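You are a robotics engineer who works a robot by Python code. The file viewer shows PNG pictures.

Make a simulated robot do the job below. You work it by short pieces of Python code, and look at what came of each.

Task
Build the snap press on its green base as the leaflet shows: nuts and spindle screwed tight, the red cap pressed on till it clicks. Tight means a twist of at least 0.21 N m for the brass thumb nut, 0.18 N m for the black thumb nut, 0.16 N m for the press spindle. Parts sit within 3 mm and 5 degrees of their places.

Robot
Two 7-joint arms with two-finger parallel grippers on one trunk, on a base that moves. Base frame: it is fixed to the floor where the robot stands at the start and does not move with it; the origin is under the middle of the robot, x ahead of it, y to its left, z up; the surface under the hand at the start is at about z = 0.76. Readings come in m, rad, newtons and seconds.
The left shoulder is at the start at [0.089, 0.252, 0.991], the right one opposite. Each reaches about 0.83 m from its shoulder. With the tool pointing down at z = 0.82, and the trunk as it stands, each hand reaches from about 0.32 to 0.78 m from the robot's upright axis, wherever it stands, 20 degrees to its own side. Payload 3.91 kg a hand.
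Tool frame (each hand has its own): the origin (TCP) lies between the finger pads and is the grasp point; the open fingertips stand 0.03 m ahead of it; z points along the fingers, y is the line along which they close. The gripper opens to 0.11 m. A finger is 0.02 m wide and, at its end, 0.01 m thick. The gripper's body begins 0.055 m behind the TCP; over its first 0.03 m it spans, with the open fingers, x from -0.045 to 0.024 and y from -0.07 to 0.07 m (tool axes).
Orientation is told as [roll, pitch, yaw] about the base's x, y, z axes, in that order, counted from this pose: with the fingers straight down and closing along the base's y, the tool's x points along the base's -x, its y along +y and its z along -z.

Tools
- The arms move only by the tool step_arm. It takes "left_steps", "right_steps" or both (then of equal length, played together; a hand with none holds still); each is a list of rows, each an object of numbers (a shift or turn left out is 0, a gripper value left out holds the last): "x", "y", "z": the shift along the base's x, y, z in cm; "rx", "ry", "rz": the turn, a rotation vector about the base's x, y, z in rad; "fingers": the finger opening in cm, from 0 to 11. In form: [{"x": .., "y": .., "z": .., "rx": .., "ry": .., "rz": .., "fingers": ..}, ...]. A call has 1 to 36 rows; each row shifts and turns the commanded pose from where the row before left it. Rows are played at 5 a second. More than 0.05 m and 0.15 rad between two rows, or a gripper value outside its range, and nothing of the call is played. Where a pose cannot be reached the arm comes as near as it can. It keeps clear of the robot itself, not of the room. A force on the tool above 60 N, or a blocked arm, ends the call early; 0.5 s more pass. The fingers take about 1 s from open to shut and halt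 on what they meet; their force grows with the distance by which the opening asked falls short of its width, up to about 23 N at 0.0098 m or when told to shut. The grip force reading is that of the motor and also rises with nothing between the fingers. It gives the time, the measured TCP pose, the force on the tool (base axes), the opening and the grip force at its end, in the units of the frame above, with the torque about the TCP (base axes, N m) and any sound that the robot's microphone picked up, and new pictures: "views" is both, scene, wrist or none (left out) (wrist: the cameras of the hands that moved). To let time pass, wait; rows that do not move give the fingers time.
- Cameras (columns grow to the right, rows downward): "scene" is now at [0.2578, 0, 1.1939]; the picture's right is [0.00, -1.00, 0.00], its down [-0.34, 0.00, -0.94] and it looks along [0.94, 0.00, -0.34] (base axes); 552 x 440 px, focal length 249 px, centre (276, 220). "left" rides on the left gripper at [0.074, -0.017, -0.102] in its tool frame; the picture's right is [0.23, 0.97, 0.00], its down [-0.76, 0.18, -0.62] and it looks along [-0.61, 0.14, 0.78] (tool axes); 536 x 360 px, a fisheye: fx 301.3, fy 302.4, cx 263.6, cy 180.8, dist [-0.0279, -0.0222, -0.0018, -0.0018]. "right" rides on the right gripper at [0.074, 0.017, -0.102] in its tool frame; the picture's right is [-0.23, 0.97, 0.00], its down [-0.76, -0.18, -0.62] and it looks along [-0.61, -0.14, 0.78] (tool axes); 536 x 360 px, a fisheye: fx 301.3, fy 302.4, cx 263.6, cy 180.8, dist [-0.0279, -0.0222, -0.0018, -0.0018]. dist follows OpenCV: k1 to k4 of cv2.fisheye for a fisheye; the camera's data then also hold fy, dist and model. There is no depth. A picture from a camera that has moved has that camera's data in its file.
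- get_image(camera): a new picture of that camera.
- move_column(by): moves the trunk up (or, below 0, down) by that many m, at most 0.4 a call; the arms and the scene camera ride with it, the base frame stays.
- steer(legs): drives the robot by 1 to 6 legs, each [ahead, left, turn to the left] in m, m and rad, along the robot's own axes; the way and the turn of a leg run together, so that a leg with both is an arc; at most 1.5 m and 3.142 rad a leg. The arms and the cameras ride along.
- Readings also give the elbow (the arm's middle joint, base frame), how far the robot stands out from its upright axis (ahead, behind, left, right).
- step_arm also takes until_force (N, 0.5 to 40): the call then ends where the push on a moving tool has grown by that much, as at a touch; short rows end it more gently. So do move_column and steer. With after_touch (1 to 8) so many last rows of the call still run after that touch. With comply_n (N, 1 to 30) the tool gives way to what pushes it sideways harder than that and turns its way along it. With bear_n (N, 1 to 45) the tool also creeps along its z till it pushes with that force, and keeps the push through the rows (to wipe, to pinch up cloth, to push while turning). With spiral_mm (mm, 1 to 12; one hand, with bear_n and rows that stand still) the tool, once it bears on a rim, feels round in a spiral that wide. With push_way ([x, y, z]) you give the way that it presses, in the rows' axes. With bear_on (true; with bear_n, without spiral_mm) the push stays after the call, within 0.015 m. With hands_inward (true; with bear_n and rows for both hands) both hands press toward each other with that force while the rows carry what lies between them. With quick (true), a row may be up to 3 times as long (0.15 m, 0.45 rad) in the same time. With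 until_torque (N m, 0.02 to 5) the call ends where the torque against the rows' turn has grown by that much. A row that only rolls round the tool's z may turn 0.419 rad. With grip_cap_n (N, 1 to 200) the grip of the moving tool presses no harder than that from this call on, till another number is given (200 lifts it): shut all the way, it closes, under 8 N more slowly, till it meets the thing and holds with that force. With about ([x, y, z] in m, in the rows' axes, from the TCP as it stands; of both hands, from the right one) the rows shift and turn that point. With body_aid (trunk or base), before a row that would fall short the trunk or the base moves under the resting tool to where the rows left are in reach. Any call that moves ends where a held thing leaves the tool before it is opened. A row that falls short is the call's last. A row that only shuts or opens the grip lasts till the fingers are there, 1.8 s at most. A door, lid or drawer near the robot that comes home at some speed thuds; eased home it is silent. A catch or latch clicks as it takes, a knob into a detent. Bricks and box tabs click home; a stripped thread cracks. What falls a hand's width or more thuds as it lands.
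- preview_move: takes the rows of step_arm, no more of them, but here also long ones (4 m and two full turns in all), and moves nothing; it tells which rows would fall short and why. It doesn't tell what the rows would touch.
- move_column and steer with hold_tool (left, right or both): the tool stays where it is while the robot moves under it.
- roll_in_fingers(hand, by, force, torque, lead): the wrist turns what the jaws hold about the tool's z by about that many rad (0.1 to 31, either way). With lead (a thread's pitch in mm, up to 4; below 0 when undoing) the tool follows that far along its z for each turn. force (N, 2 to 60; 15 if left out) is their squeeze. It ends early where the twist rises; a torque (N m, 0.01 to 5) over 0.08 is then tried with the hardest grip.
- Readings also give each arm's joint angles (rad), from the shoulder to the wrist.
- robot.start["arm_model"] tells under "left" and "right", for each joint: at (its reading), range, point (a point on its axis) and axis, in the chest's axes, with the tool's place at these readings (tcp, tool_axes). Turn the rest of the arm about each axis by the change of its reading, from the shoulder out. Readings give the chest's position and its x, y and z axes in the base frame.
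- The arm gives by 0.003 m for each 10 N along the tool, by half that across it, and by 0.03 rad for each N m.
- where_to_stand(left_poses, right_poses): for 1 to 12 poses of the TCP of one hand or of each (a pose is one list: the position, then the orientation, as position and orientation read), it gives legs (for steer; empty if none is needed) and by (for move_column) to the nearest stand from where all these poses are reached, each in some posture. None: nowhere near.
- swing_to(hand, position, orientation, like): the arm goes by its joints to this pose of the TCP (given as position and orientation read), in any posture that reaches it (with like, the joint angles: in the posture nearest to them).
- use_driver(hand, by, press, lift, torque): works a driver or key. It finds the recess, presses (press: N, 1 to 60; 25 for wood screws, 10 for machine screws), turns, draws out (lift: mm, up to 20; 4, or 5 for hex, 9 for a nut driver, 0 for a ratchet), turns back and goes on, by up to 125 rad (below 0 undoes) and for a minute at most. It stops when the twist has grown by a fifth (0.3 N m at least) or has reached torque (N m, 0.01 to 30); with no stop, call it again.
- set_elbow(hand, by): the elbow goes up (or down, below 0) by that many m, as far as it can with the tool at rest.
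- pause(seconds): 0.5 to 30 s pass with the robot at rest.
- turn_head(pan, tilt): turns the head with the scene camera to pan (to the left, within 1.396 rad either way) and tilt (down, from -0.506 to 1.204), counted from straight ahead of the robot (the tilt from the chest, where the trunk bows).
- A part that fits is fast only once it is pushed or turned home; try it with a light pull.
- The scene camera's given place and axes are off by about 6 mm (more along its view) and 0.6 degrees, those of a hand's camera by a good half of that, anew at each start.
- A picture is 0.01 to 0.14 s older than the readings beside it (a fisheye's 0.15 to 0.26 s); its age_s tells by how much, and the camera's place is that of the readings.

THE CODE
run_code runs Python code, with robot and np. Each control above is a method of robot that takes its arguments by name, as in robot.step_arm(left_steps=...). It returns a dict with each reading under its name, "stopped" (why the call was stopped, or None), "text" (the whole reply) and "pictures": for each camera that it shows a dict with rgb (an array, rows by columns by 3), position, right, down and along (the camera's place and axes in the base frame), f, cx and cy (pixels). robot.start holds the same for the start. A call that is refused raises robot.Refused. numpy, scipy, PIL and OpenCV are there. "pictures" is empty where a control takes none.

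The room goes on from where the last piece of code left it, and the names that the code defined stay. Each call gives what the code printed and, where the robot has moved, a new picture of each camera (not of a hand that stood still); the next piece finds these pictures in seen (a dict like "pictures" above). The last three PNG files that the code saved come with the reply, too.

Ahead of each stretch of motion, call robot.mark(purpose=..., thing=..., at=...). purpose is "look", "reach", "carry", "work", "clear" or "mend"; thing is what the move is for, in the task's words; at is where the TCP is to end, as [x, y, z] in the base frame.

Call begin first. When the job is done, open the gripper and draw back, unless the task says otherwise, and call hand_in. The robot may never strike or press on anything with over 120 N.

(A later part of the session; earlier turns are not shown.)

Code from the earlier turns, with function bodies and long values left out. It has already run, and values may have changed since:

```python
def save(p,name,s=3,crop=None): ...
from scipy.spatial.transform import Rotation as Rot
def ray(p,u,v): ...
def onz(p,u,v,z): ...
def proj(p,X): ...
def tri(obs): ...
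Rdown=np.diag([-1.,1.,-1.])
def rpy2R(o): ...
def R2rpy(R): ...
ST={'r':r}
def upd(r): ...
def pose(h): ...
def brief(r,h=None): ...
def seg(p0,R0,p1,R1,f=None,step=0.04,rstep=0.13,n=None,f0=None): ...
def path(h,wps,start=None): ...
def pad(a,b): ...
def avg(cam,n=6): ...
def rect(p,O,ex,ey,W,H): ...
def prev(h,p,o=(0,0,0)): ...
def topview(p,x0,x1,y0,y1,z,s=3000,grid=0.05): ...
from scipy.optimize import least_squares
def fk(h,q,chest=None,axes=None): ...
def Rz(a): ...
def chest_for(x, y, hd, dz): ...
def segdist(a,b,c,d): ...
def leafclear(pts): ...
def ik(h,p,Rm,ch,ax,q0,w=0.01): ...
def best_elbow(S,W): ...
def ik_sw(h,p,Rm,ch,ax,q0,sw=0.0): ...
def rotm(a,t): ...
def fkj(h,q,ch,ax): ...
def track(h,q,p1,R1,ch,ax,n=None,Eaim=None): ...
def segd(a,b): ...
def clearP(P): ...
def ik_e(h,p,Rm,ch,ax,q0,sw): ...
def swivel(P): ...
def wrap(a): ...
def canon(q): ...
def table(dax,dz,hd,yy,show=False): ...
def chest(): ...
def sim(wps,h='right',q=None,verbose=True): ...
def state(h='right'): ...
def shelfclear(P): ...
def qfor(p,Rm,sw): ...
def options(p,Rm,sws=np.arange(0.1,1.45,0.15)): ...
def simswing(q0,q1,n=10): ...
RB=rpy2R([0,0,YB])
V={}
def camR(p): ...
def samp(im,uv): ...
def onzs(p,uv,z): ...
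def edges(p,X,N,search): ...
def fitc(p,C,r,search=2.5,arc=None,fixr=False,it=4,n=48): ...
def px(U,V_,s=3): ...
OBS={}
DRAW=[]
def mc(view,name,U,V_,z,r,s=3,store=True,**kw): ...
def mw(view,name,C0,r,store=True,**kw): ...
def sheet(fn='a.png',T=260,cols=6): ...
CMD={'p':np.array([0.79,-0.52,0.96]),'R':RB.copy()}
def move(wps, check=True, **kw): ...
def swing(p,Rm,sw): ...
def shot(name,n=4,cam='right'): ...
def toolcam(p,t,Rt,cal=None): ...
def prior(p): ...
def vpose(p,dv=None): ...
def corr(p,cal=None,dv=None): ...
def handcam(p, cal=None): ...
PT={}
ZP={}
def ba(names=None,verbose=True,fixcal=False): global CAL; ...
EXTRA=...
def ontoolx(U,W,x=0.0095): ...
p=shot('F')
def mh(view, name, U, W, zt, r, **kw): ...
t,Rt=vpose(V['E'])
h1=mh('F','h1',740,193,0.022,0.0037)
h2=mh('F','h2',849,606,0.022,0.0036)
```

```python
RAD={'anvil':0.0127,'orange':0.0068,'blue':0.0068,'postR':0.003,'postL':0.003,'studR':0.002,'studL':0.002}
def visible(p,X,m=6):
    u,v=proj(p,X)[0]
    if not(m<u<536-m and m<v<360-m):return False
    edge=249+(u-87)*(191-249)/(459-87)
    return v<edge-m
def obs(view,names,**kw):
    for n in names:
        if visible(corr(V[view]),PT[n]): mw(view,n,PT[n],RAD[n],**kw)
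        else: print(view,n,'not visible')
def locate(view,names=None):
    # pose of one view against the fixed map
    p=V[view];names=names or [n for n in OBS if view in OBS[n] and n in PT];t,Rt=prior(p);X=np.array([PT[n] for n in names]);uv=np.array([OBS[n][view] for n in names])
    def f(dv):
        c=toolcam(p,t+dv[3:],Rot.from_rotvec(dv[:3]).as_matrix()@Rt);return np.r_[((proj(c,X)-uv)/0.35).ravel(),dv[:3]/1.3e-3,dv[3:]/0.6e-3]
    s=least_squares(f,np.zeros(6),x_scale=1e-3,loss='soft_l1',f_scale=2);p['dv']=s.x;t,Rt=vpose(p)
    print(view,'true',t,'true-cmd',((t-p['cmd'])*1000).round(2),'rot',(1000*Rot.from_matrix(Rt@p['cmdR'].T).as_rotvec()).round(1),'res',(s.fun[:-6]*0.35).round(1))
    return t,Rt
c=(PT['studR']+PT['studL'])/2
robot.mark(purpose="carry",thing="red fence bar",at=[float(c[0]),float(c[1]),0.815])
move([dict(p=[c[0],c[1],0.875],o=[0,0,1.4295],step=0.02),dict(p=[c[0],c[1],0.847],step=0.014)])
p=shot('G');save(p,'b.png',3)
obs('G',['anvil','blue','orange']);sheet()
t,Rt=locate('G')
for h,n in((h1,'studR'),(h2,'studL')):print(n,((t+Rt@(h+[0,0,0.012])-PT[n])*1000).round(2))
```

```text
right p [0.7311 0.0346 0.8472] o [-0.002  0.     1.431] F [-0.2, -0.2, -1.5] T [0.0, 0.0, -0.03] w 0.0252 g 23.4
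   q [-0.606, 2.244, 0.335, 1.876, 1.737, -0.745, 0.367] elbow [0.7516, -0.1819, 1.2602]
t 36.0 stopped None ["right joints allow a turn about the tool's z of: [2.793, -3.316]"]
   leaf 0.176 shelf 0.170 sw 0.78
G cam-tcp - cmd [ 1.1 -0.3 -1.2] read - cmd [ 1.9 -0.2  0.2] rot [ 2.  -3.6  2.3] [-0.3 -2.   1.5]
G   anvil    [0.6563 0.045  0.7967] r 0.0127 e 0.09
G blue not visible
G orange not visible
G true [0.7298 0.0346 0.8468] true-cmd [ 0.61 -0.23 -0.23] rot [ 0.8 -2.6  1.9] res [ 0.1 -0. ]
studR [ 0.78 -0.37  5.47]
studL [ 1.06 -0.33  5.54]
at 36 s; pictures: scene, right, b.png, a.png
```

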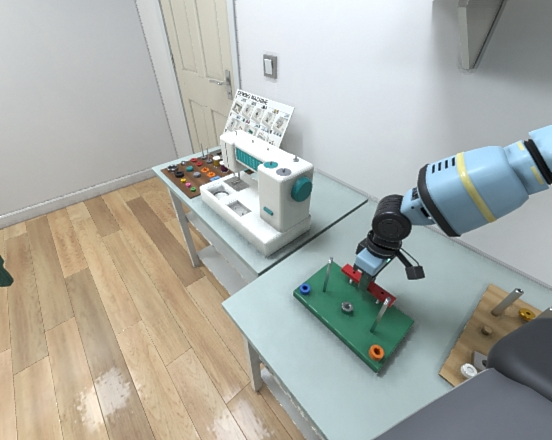

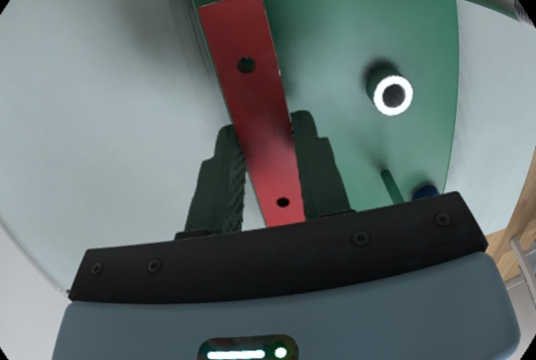

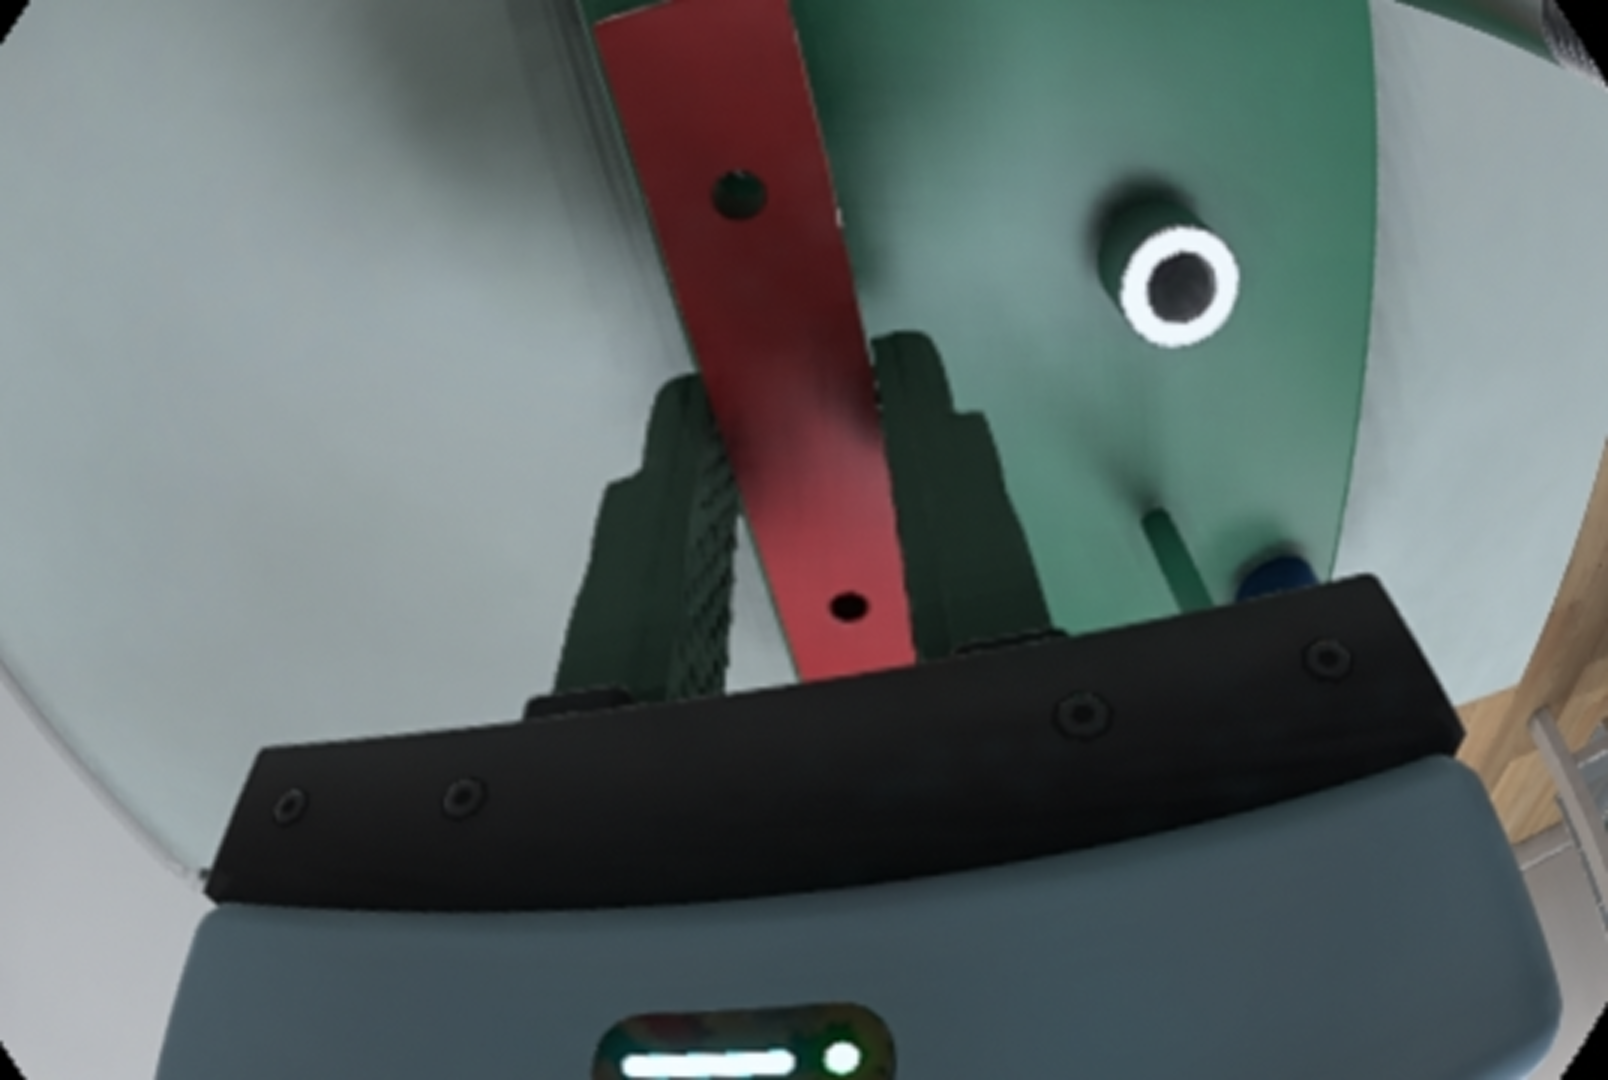

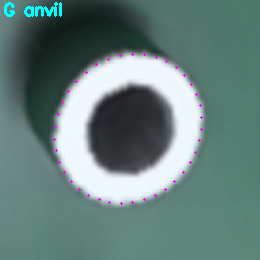

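```python
p0=CMD['p']+[-0.0009,0.00035,0]
r=move([dict(p=p0+[0,0,-0.002]),dict(p=[p0[0],p0[1],0.810],step=0.004)],until_force=5)
p=shot('H');save(p,'a.png',3)
```

```text
right p [0.7289 0.0357 0.816 ] o [-0.002  0.001  1.431] F [-0.8, 0.2, -0.4] T [-0.04, 0.03, 0.04] w 0.0252 g 23.0
   q [-0.705, 2.274, 0.349, 1.833, 1.707, -0.681, 0.393] elbow [0.7499, -0.1627, 1.2418]
t 38.5 stopped stopped in row 10 (right hand): the force on the tool changed by as much as was asked; the commanded pose now lies on the row's line, as far along as the tool got ["right joints allow a turn about the tool's z of: [2.793, -3.316]", "stopped in row 10 (right hand): the force on the tool changed by as much as was asked; the commanded pose now lies on the row's line, as far along as the tool got"]
   leaf 0.171 shelf 0.182 sw 0.74
H cam-tcp - cmd [-1.3 -1.3 -1.2] read - cmd [0. 0. 0.] rot [-1.3  1.1  0.1] [0. 0. 0.]
at 38 s; pictures: scene, right, a.png
```

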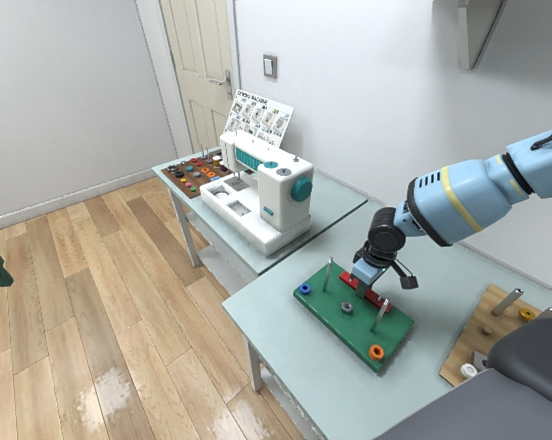

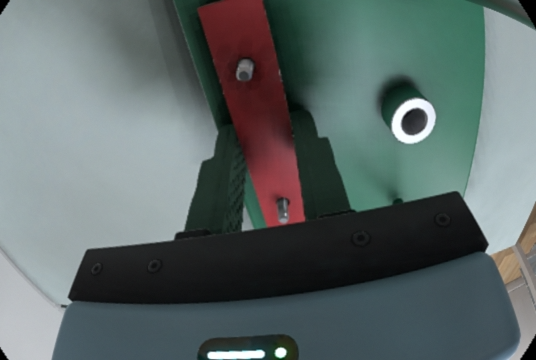

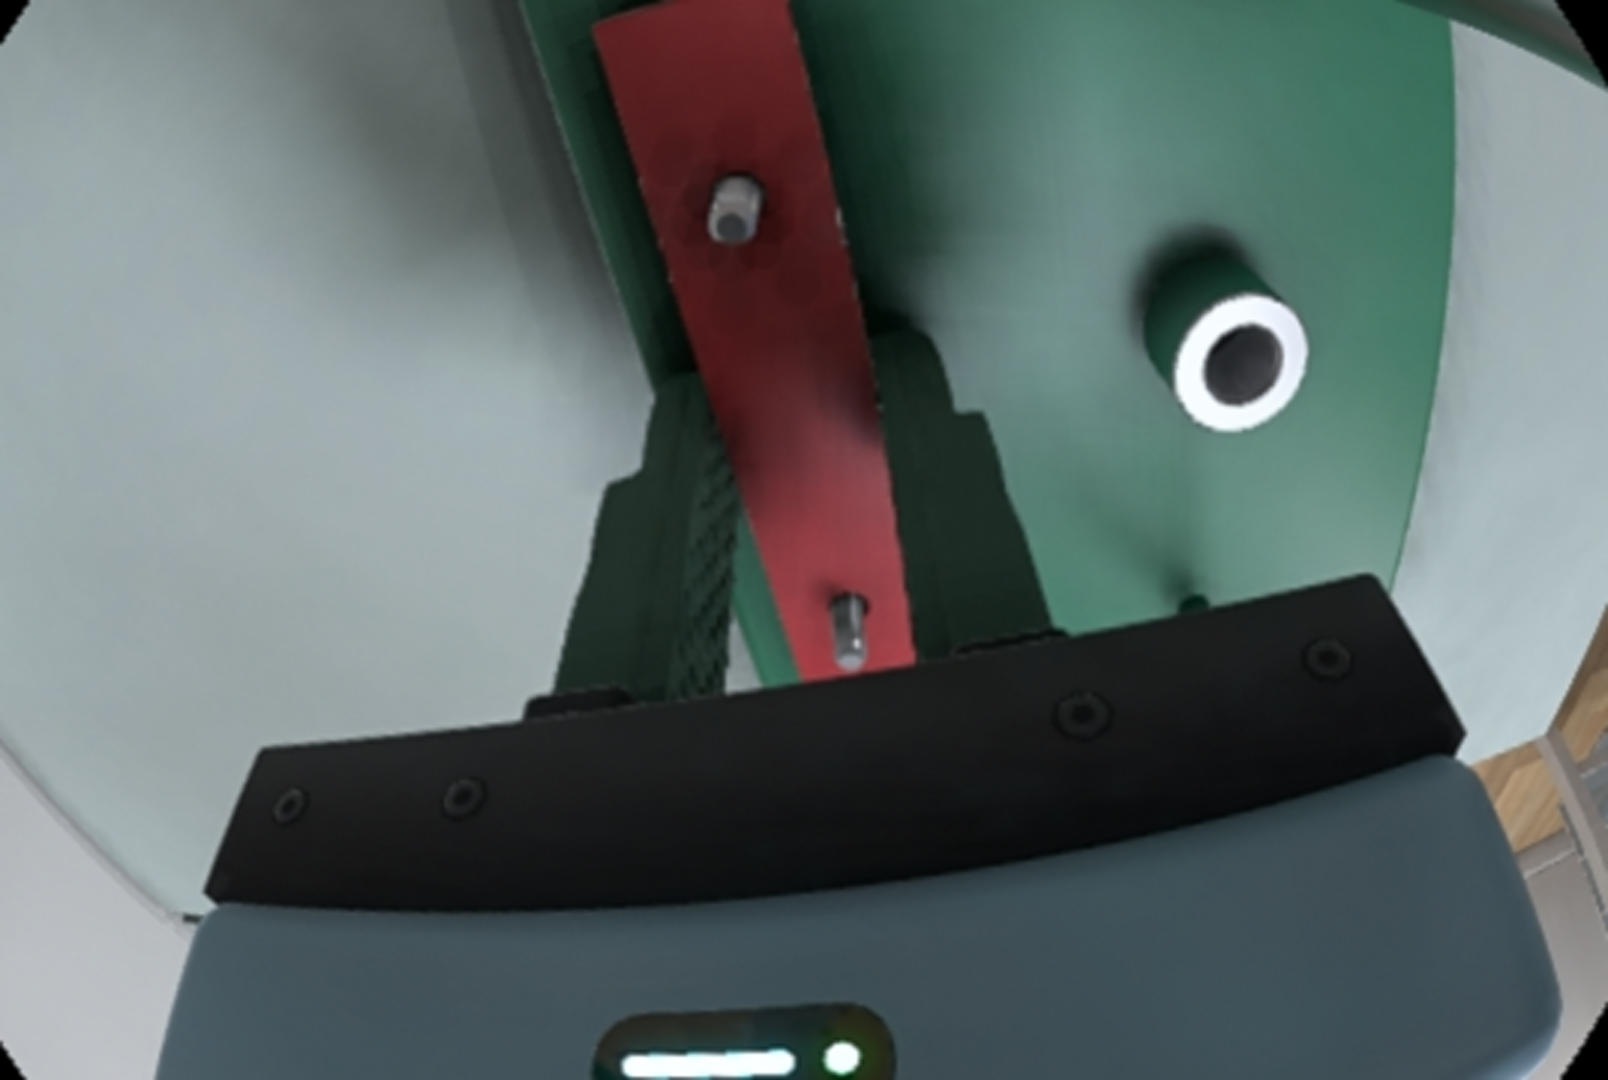

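```python
def move(wps,check=True,**kw):
    if check:
        ch,ax=chest();q=np.array(ST['r']['right_joint angles']);p,Rm=CMD['p'],CMD['R'];mc_=9
        for w in wps:
            p=np.array(w.get('p',p),float);Rm=rpy2R(w['o']) if 'o' in w else w.get('R',Rm)
            q,e,o=track('right',q,p,Rm,ch,ax);mc_=min(mc_,min(clearP(P) for _,P in o))
            assert e<0.003,('reach',e,q)
        assert mc_>0.075,('leaflet',mc_)
    rows=path('right',wps,start=(CMD['p'],CMD['R']))
    r=upd(robot.step_arm(right_steps=rows,**kw))
    p,Rm=CMD['p'],CMD['R']
    for w in wps:
        p=np.array(w.get('p',p),float);Rm=rpy2R(w['o']) if 'o' in w else w.get('R',Rm)
    CMD['p'],CMD['R']=p.copy(),Rm
    if r['stopped'] or 'bear_n' in kw: CMD['p'][2]=r['right_position'][2]
    if 'spiral_mm' in kw or 'comply_n' in kw: CMD['p']=pose('right')[0]
    if r['stopped'] and 'until_torque' in kw: CMD['R']=RY(r['right_orientation'][2])
    brief(r,'right');state();return r
def brief(r,h='right'):
    known=('left_','right_','clock','trunk','robot x','stands','chest','head pan','right joints allow','left joints allow')
    ex=[l for l in r['text'].split('\n') if not l.startswith(known)]
    print('t',r['clock'],'p',np.array(r[h+'_position']),'o',np.array(r[h+'_orientation']),'F',r[h+'_force'],'T',r[h+'_wrist_torque'],'w',r[h+'_width'],'g',r[h+'_gripper_force'],'q',r[h+'_joint angles'],*ex)
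def RY(y): return rpy2R([0,0,y])
CMD['p']=np.array([p0[0],p0[1],0.8157]);CMD['R']=RY(1.4295)
V['H']['cmd']=CMD['p'].copy();V['H']['cmdR']=CMD['R']
obs('H',['anvil']);mc('H','studR',732,226,0.8073,0.002,search=1.5);mc('H','studL',850,657,0.8073,0.002,search=1.5);sheet()
options([0.70,-0.52,0.88],RY(2.3),np.arange(0.15,0.8,0.1))
options([0.692,-0.515,0.797],RY(2.3),np.arange(0.15,0.8,0.1))
robot.mark(purpose="clear",thing="red fence bar",at=[0.74,0.02,0.95])
move([dict(f=3.6),dict(p=[p0[0],p0[1],0.86],step=0.025),dict(p=[0.745,0.02,0.95])])
```

```text
H   anvil    [0.655  0.0455 0.7967] r 0.0127 e 0.07
H   studR    [ 0.7236 -0.0045  0.8073] r 0.0021 e 0.12
H   studL    [0.7347 0.0755 0.8073] r 0.0024 e 0.10
 sw 0.15 [ 0.94  2.39 -2.1   2.    2.63 -0.3  -2.65] margin 0.18 j2 leaf 0.165 shelf 0.228
 sw 0.25 [ 1.04  2.43 -2.1   2.    2.37 -0.35 -2.43] margin 0.14 j2 leaf 0.164 shelf 0.239
 sw 0.35 [ 1.13  2.47 -2.1   2.    2.18 -0.42 -2.28] margin 0.10 j2 leaf 0.162 shelf 0.252
 sw 0.45 [ 1.22  2.51 -2.1   2.    2.04 -0.49 -2.18] margin 0.06 j2 leaf 0.159 shelf 0.264
 sw 0.55 [ 1.3   2.55 -2.09  2.    1.93 -0.57 -2.11] margin 0.01 j2 leaf 0.155 shelf 0.276
 sw 0.65 [ 1.39  2.59 -2.07  2.    1.84 -0.65 -2.06] margin -0.02 j2 leaf 0.150 shelf 0.287
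 sw 0.75 [ 1.47  2.63 -2.06  2.    1.77 -0.74 -2.03] margin -0.06 j2 leaf 0.145 shelf 0.297
 sw 0.15 [ 1.18  2.21 -2.3   1.91  2.24 -0.17 -2.28] margin 0.27 j3 leaf 0.139 shelf 0.226
 sw 0.25 [ 1.27  2.26 -2.31  1.91  1.98 -0.24 -2.07] margin 0.25 j3 leaf 0.134 shelf 0.243
 sw 0.35 [ 1.36  2.32 -2.32  1.91  1.83 -0.32 -1.97] margin 0.25 j2 leaf 0.129 shelf 0.261
 sw 0.45 [ 1.44  2.37 -2.31  1.91  1.73 -0.41 -1.92] margin 0.19 j2 leaf 0.123 shelf 0.280
 sw 0.55 [ 1.52  2.42 -2.31  1.91  1.66 -0.49 -1.9 ] margin 0.14 j2 leaf 0.115 shelf 0.299
 sw 0.65 [ 1.6   2.48 -2.29  1.91  1.59 -0.58 -1.89] margin 0.09 j2 leaf 0.107 shelf 0.317
 sw 0.75 [ 1.67  2.53 -2.27  1.91  1.54 -0.66 -1.89] margin 0.04 j2 leaf 0.098 shelf 0.335
t 40.4 p [0.7455 0.02   0.9495] o [0.    0.    1.431] F [-0.6, 0.1, 0.4] T [-0.01, 0.01, 0.01] w 0.0363 g 0.0 q [-0.253, 2.115, 0.288, 1.95, 1.845, -1.021, 0.239]
   leaf 0.184 shelf 0.146 sw 0.97
at 40 s; pictures: scene, right, a.png
```

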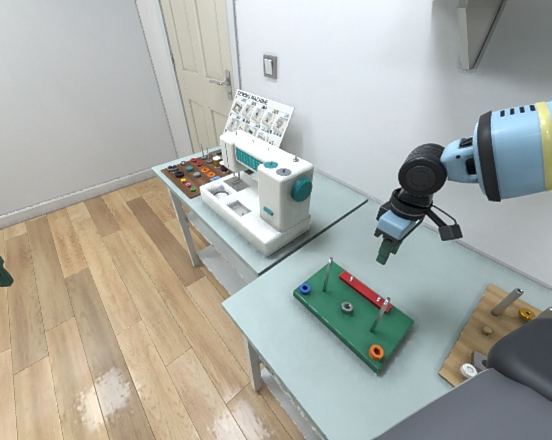

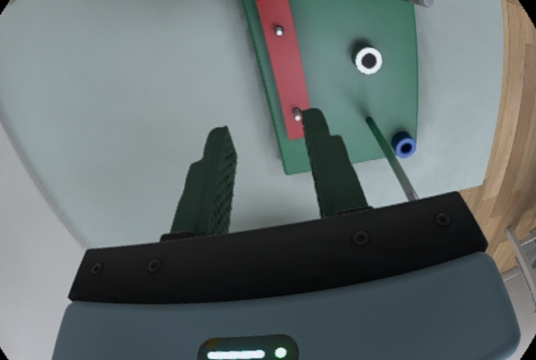

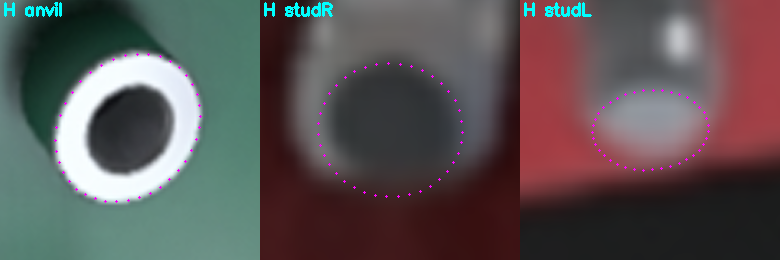

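```python
OBS['studL'].pop('H');OBS['studR'].pop('H')
shot('I');obs('I',['anvil','blue','studR']);sheet('b.png')
robot.mark(purpose="reach",thing="black thumb nut",at=[0.695,-0.516,0.88])
swing([0.70,-0.52,0.90],RY(2.3),0.35)
p=shot('J');save(p,'a.png',3)
```

```text
I cam-tcp - cmd [-0.2 -0.5 -0.2] read - cmd [ 0.5  0.  -0.5] rot [ 0.7 -1.4  1.4] [0.  0.  1.5]
I   anvil    [0.6559 0.0445 0.7967] r 0.0128 e 0.10
I   blue     [0.632  0.1524 0.7968] r 0.0068 e 0.11
I   studR    [ 0.7243 -0.0057  0.8073] r 0.0020 e 0.03
t 45.4 p [ 0.6991 -0.5203  0.9003] o [-0.003 -0.001  2.301] F [-0.3, -0.3, 0.4] T [0.01, 0.0, 0.0] w 0.0363 g 0.1 q [1.141, 2.541, -2.054, 2.014, 2.164, -0.492, -2.278]
   leaf 0.168 shelf 0.256 sw 0.41
J cam-tcp - cmd [ 0.2 -0.7 -0.8] read - cmd [-0.9 -0.3  0.3] rot [ 1.6 -3.4  2. ] [ 2.7 -1.6  1. ]
at 45 s; pictures: scene, right, b.png, a.png
```

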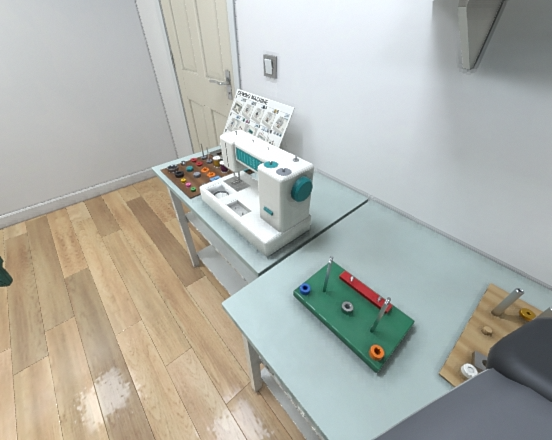

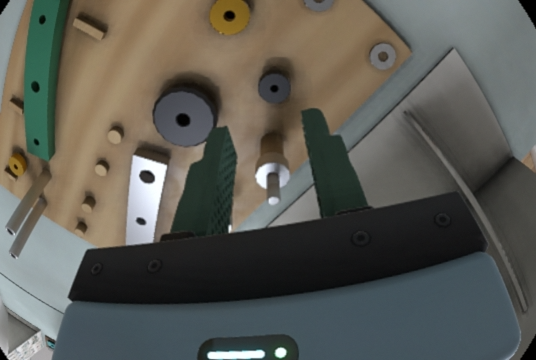

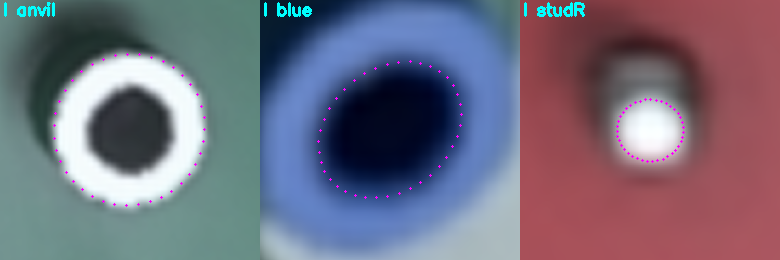

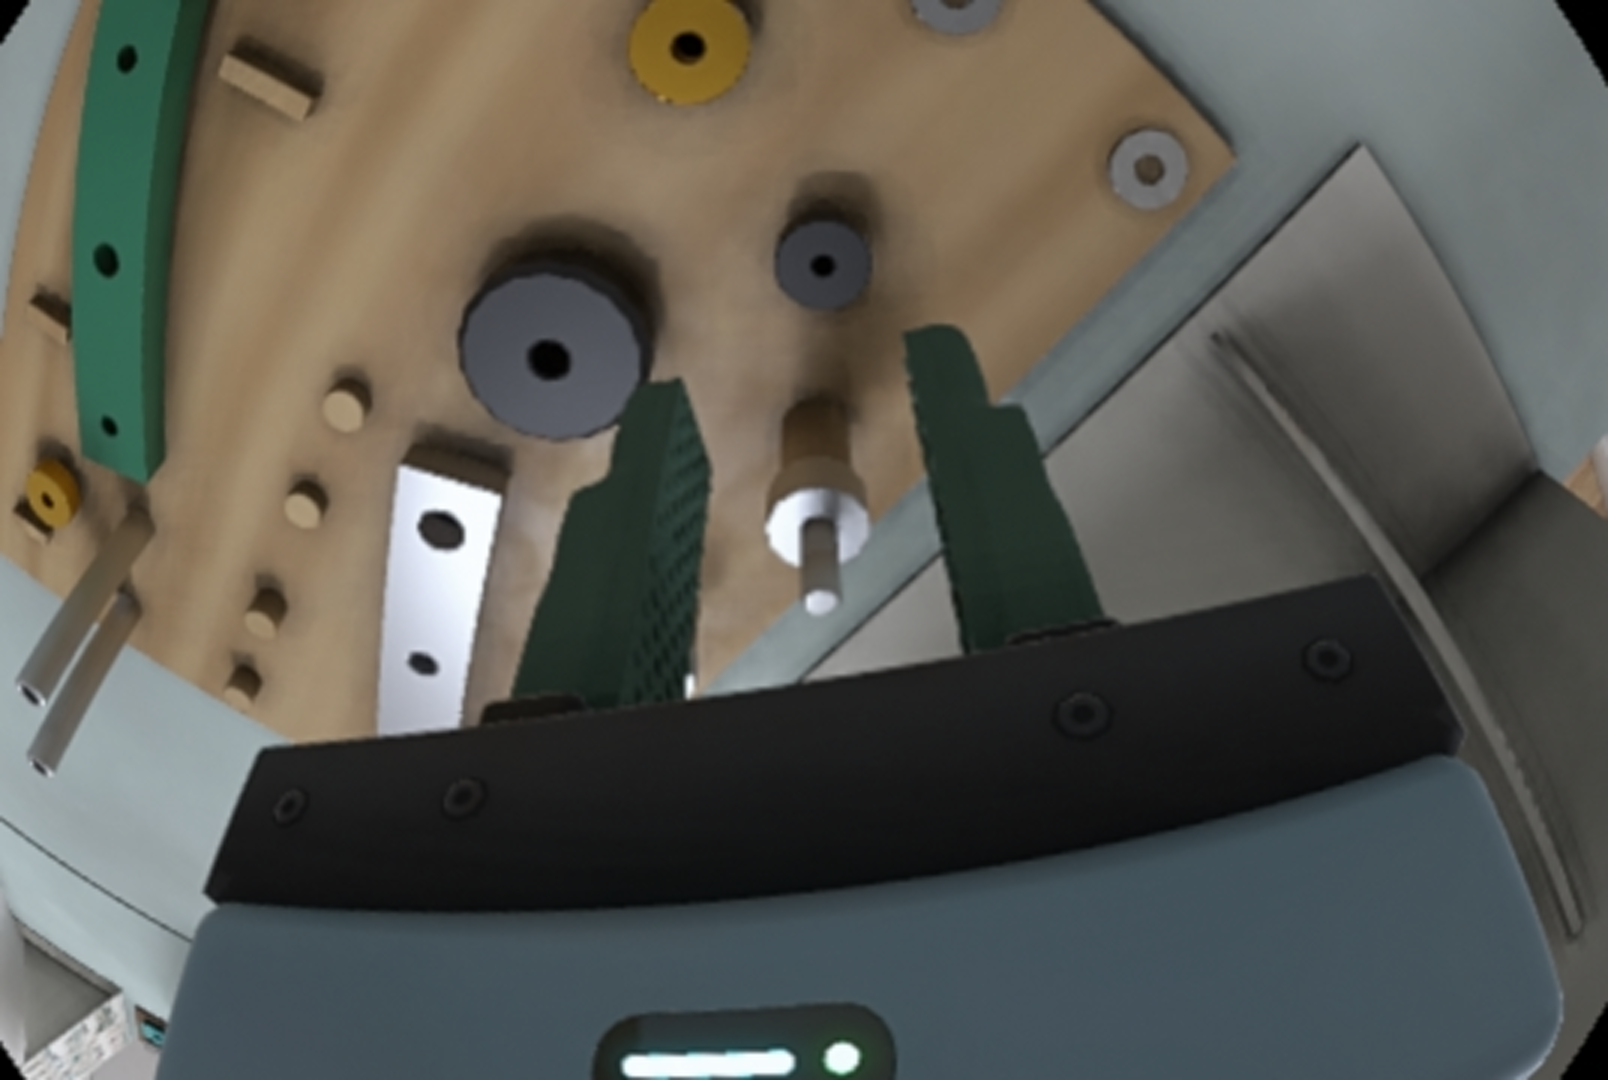

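```python
mc('J','nut1',822,264,0.776,0.003);mc('J','nut1o',823,264,0.776,0.0125,store=False);mc('J','wheel',549,359,0.7817,0.006);mc('J','brass2',688,46,0.778,0.004);mc('J','ram1',441,529,0.777,0.008);mc('J','ram2',423,663,0.777,0.006)
mc('J','spindle',821,601,0.8437,0.0035);mc('J','peg4',344,411,0.778,0.007);mc('J','peg3',304,509,0.778,0.007);mc('J','washer2',1148,169,0.766,0.012);mc('J','slv2',31,694,0.875,0.004,search=1.5);mc('J','slv1',41,767,0.875,0.004,search=1.5);mc('J','brass1',48,500,0.778,0.004,search=1.5)
mc('J','g1',127,58,0.785,0.0045);mc('J','g2',106,260,0.783,0.006);mc('J','g3',110,426,0.78,0.0045);mc('E','g1',259,457,0.785,0.0045)
sheet()
ba()
```

```text
J   nut1     [ 0.6891 -0.5131  0.776 ] r 0.0031 e 0.04
J   nut1o    [ 0.6892 -0.5128  0.776 ] r 0.0128 e 0.18
J   wheel    [ 0.744  -0.4549  0.7817] r 0.0063 e 0.08
J   brass2   [ 0.7474 -0.5496  0.778 ] r 0.0042 e 0.04
J   ram1     [ 0.7565 -0.3746  0.777 ] r 0.0085 e 0.10
J   ram2     [ 0.7473 -0.3046  0.777 ] r 0.0062 e 0.08
J   spindle  [ 0.6622 -0.4621  0.8437] r 0.0037 e 0.13
J   peg4     [ 0.8003 -0.4057  0.778 ] r 0.0073 e 0.07
J   peg3     [ 0.8076 -0.3574  0.778 ] r 0.0073 e 0.14
J   washer2  [ 0.6242 -0.5842  0.766 ] r 0.0117 e 0.10
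J   slv2     [ 0.8762 -0.3186  0.875 ] r 0.0041 e 0.23
J   slv1     [ 0.8842 -0.2623  0.875 ] r 0.0039 e 0.26
J   brass1   [ 0.9378 -0.2947  0.778 ] r 0.0039 e 0.13
J   g1       [ 0.908  -0.4958  0.785 ] r 0.0044 e 0.06
J   g2       [ 0.902 -0.426  0.783] r 0.0060 e 0.09
J   g3       [ 0.8968 -0.3558  0.78  ] r 0.0040 e 0.05
E   g1       [ 0.911  -0.4954  0.785 ] r 0.0046 e 0.08
cal [-4.17  3.04 -3.67  1.49 -1.84 -1.39] sd [1.8  1.8  1.68 0.42 0.35 0.52] a 0.0095 cost 73.3 n 99
  A [-0.7  0.9  0.7 -0.6 -0.6  0.1] rms 0.10 []
  B [ 1.   0.1 -0.1 -0.1  0.7  0.4] rms 0.10 []
  C [ 1.3 -0.5 -1.1  0.3 -0.3  0.8] rms 0.18 []
  D [-0.2  0.6  0.5 -1.   0.2 -0.7] rms 0.15 []
  E [-0.3 -0.   0.3 -0.8 -0.  -0.4] rms 0.10 []
  F [ 0.3 -0.3 -0.5  1.1 -0.5  0.1] rms 0.10 []
  G [-0.   0.2  0.1 -0.5 -0.1  0.1] rms 0.06 []
  H [-0.  -0.2  0.   0.5 -0.1 -0.3] rms 0.05 []
  I [ 0.1 -0.1 -0.3 -0.2  0.4 -0.2] rms 0.10 []
  J [-0.8 -1.2  0.5  1.3  0.2  0.2] rms 0.10 []
  R4 [-0.1 -0.   0.2 -0.5  1.  -0.8] rms 0.19 []
  Ra [-1.  -0.  -0.1  0.6  0.6 -1.1] rms 0.12 []
  ft [[-0.4, -0.1], [0.3, 1.0], [-0.6, 0.5], [-0.1, -0.3], [1.9, -0.5], [-1.2, 0.5]]
  orange   [ 0.6038 -0.0523  0.798 ] [0.6 0.6 1.3] 4
  anvil    [0.6558 0.0444 0.798 ] [0.5 0.8 1.3] 7
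  blue     [0.6321 0.1519 0.798 ] [0.7 1.2 1.3] 5
  postR    [ 0.6462 -0.0251  0.9165] [0.5 0.6 0.9] 2
  studR    [ 0.7237 -0.0057  0.8085] [0.4 0.6 1.4] 4
  studL    [0.7344 0.0737 0.8085] [0.5 1.  1.4] 2
  brass1   [ 0.939  -0.296   0.7789] [0.7 0.9 1. ] 2
  slv1     [ 0.8972 -0.2376  0.8652] [0.6 0.7 0.9] 2
  redh1    [ 0.8175 -0.4989  0.7753] [0.4 0.5 1.1] 4
  redh2    [ 0.8286 -0.4192  0.7753] [0.5 0.8 1.1] 4
  grn1     [ 0.8653 -0.4929  0.7821] [0.6 0.5 1.2] 2
  grn2     [ 0.8738 -0.4246  0.7821] [0.6 0.7 1.2] 2
  grn3     [ 0.8823 -0.3564  0.782 ] [0.7 1.  1.2] 3
  wheel    [ 0.7458 -0.4544  0.781 ] [0.4 0.7 1.2] 4
  brass2   [ 0.7492 -0.5499  0.7779] [0.4 0.5 1.7] 3
  nut1     [ 0.6916 -0.5147  0.7806] [1.7 2.2 7.2] 2
  ram1     [ 0.7581 -0.3758  0.7781] [0.4 0.7 0.9] 4
  ram2     [ 0.7489 -0.3064  0.7781] [0.5 0.9 0.9] 3
  spr1     [ 0.8738 -0.5484  0.8118] [0.7 0.5 1.1] 4
  spr2     [ 0.9165 -0.6128  0.8118] [0.9 0.6 1.2] 2
  peg4     [ 0.8038 -0.4014  0.7724] [0.8 2.3 3.1] 2
  peg3     [ 0.8107 -0.3529  0.7735] [0.9 2.9 3.2] 2
  spindle  [ 0.6635 -0.4618  0.8438] [0.7 0.8 1.1] 3
  postL    [0.6656 0.1138 0.9165] [0.6 1.1 0.9] 1
  g1       [ 0.9102 -0.496   0.7852] [2.5 1.  2.8] 2
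at 45 s; pictures: a.png
```

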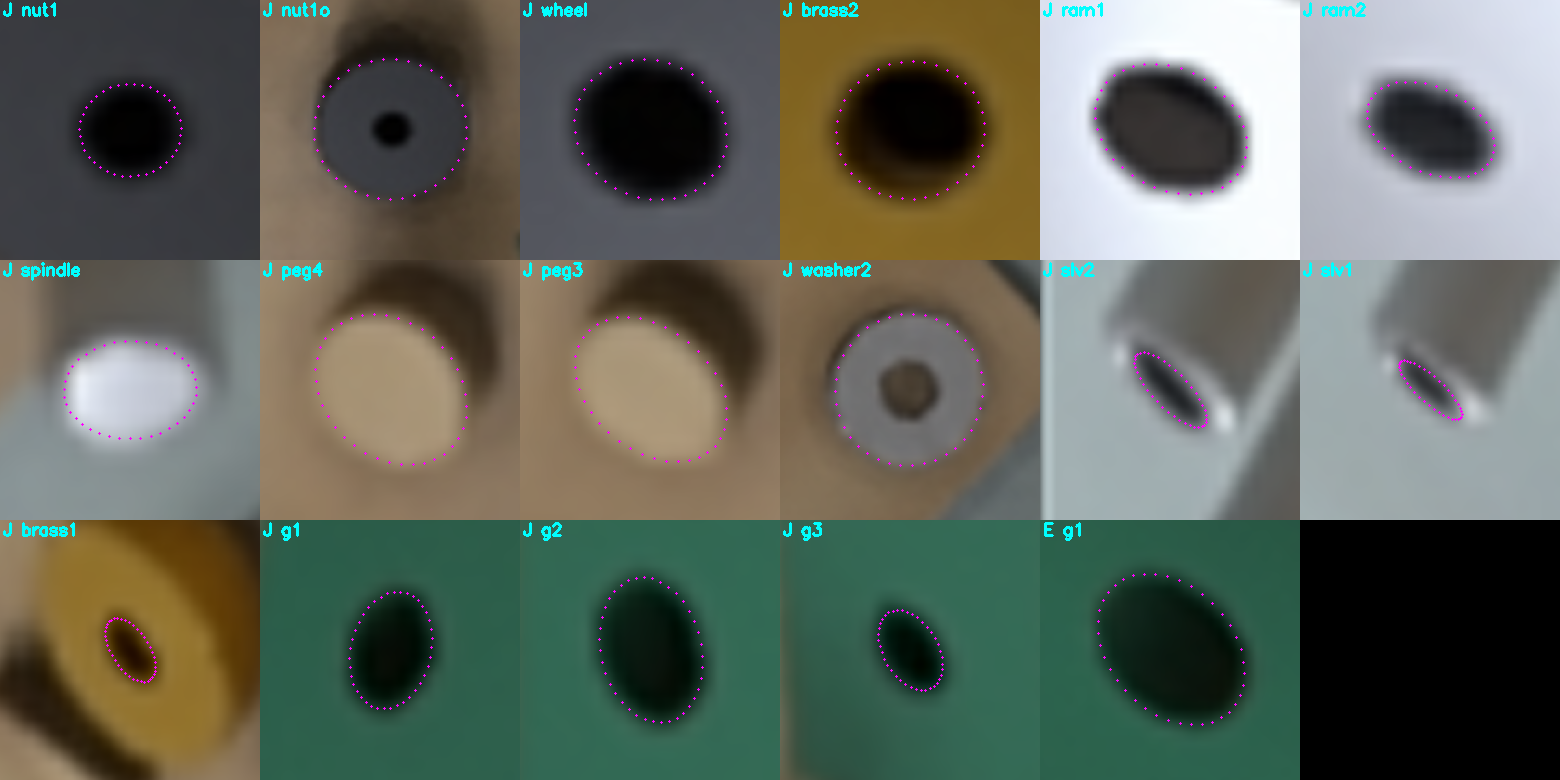

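```python
RAD.update(nut1=0.0031,wheel=0.0063,brass2=0.0042,ram1=0.0083,ram2=0.006,spindle=0.0035,spr1=0.0085,spr2=0.0085,brass1=0.004,slv1=0.004,slv2=0.004,g1=0.0045,g2=0.006,g3=0.0045,peg4=0.0073,peg3=0.0073)
robot.mark(purpose="reach",thing="black thumb nut",at=[0.691,-0.514,0.797])
move([dict(p=[0.691,-0.514,0.828],step=0.025)])
p=shot('K');save(p,'a.png',3)
obs('K',['nut1','wheel','brass2','ram1'],search=4)
mw('K','washer2',onz(corr(V['J']),*OBS['washer2']['J'],0.766),0.0117,search=4)
sheet('b.png');ba(verbose=False);print(PT['nut1'],PT['washer2'],vpose(p)[0]-p['cmd'])
```

```text
t 46.4 p [ 0.6926 -0.5152  0.8287] o [-0.001 -0.002  2.301] F [0.2, 0.4, -0.4] T [0.0, 0.0, -0.02] w 0.0363 g 0.0 q [1.176, 2.334, -2.22, 1.967, 2.101, -0.278, -2.185]
   leaf 0.141 shelf 0.246 sw 0.26
K cam-tcp - cmd [ 0.3 -1.1 -2.6] read - cmd [ 1.6 -1.2  0.7] rot [ 2.1 -2.   3.3] [2.2 0.6 1. ]
K   nut1     [ 0.6905 -0.516   0.7806] r 0.0032 e 0.03
K   wheel    [ 0.744  -0.4565  0.781 ] r 0.0063 e 0.09
K   brass2   [ 0.7476 -0.5506  0.7779] r 0.0042 e 0.02
K   ram1     [ 0.7562 -0.3787  0.7781] r 0.0085 e 0.09
K   washer2  [ 0.6247 -0.5853  0.766 ] r 0.0118 e 0.05
cal [-4.18  2.18 -3.52  1.64 -1.7  -1.61] sd [1.78 1.73 1.61 0.41 0.33 0.51] a 0.0096 cost 83.4 n 108
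[ 0.6911 -0.5148  0.7797] [ 0.6249 -0.5849  0.7656] [ 0.0016 -0.0003  0.0003]
at 46 s; pictures: scene, right, a.png, b.png
```

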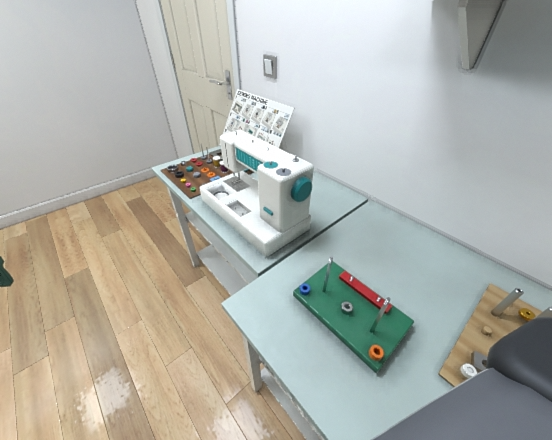

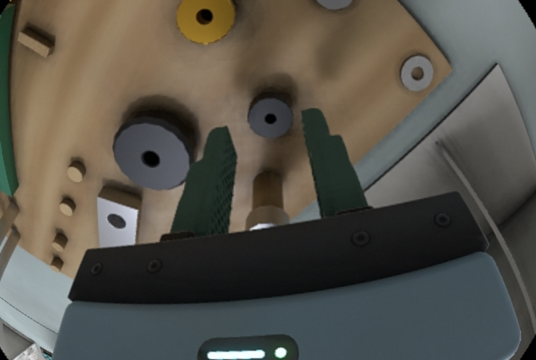

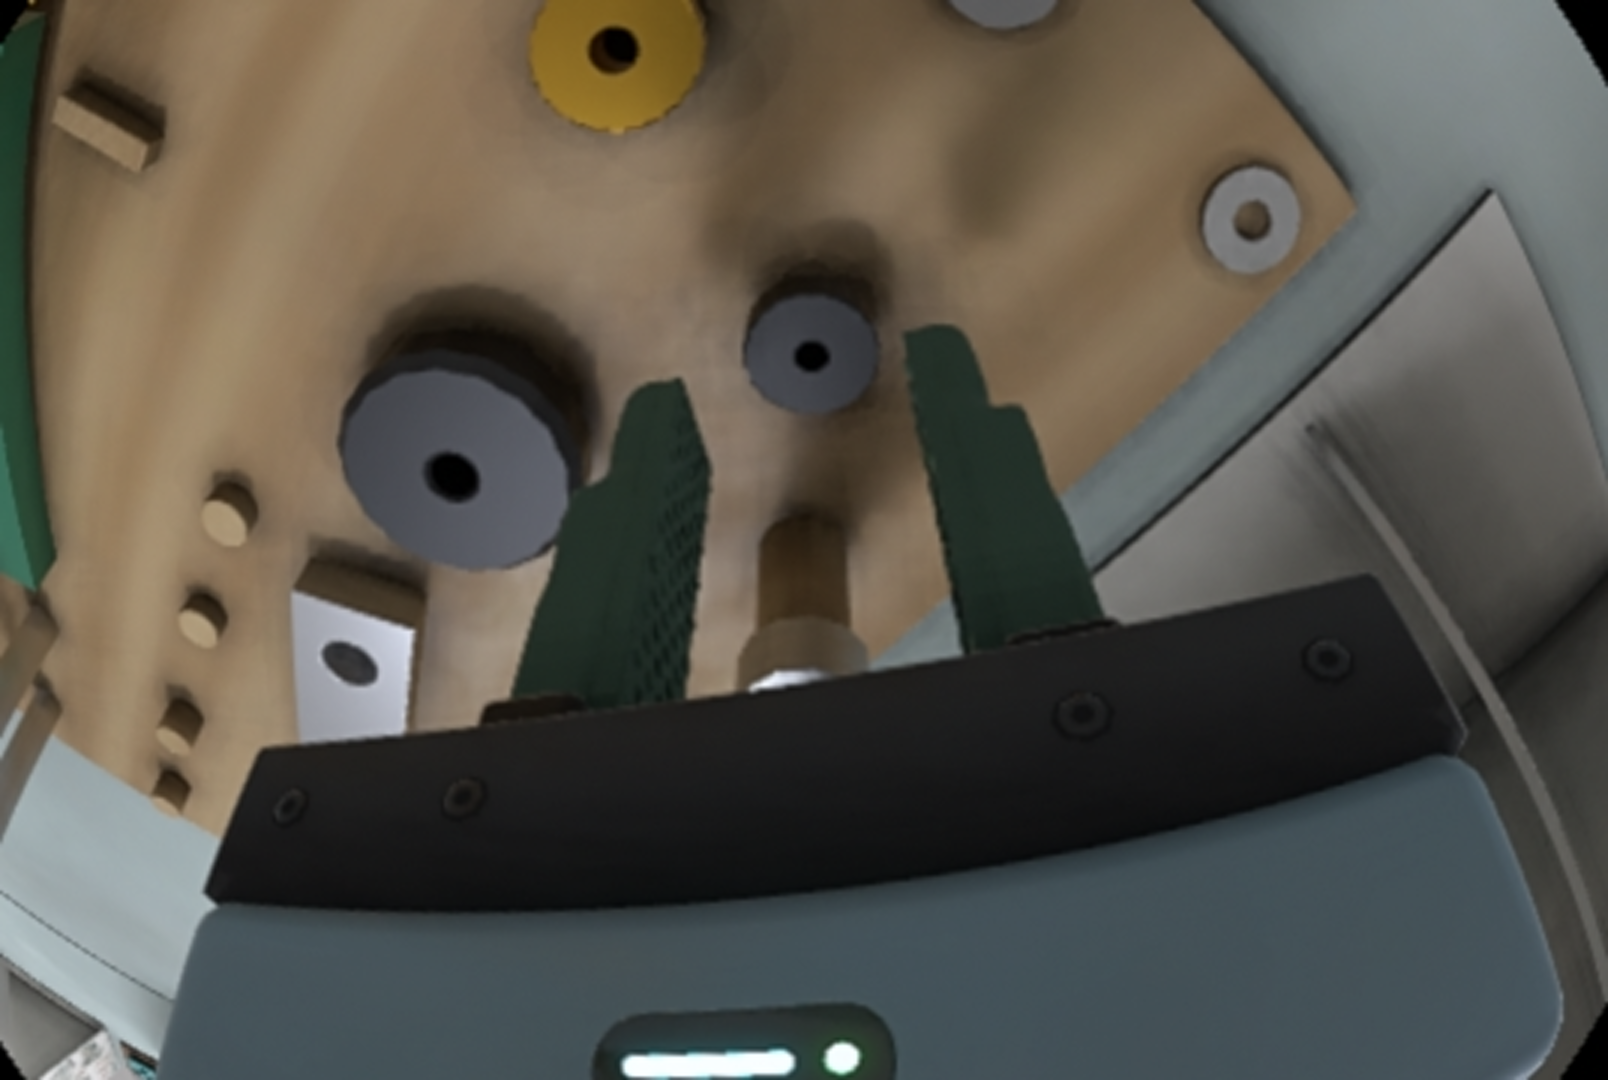

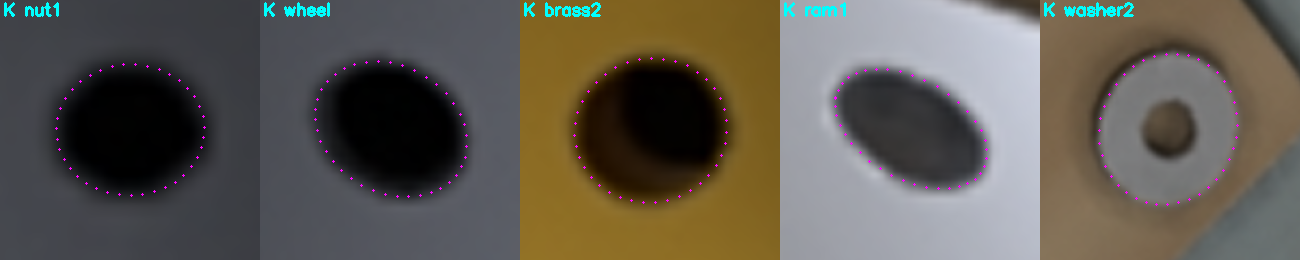

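```python
def off(view): 
    return vpose(V[view])[0]-V[view]['cmd']
c=PT['nut1']-off('K')
r=move([dict(p=[c[0],c[1],0.815],step=0.014),dict(p=[c[0],c[1],0.7975],step=0.005)],until_force=5)
assert not r['stopped']
move([dict(f=0)])
p=shot('L');save(p,'a.png',3)
obs('L',['wheel','brass2'],search=4);mw('L','washer2',PT['washer2'],0.0117,search=4);t,Rt=locate('L')
ztop=t[2]-PT['nut1'][2];U,W=(proj(handcam(p),[0,0,-ztop])[0]+.5)*3-.5
hn=mh('L','nut',U,W,ztop,0.0032,search=4);sheet('b.png')
```

```text
t 48.0 p [ 0.691  -0.5148  0.7974] o [-0.001 -0.001  2.301] F [0.8, -0.7, 0.3] T [-0.01, -0.05, 0.0] w 0.0363 g 0.0 q [1.222, 2.246, -2.304, 1.922, 2.08, -0.206, -2.154]
   leaf 0.135 shelf 0.236 sw 0.20
t 48.6 p [ 0.6908 -0.515   0.7973] o [-0.001 -0.001  2.301] F [-0.1, 0.0, 0.3] T [0.0, -0.04, 0.0] w 0.0243 g 23.2 q [1.222, 2.244, -2.304, 1.922, 2.08, -0.204, -2.152]
   leaf 0.135 shelf 0.236 sw 0.20
L cam-tcp - cmd [ 1.3 -0.2 -0.7] read - cmd [ 1.3 -0.6 -0.2] rot [ 2.9 -2.   3.4] [ 1.4 -0.1  1. ]
L   wheel    [ 0.7456 -0.4537  0.7801] r 0.0065 e 0.07
L   brass2   [ 0.749  -0.5497  0.7777] r 0.0043 e 0.02
L   washer2  [ 0.6246 -0.5846  0.7656] r 0.0120 e 0.06
L true [ 0.6902 -0.515   0.7969] true-cmd [ 0.78 -0.55 -0.62] rot [ 2.5 -1.3  2.4] res [ 0.   0.1  0.1 -0.1 -0.1 -0.1]
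L nut tool [ 0.0005 -0.0002  0.0172] r 0.0032 e 0.03
at 49 s; pictures: scene, right, a.png, b.png
```

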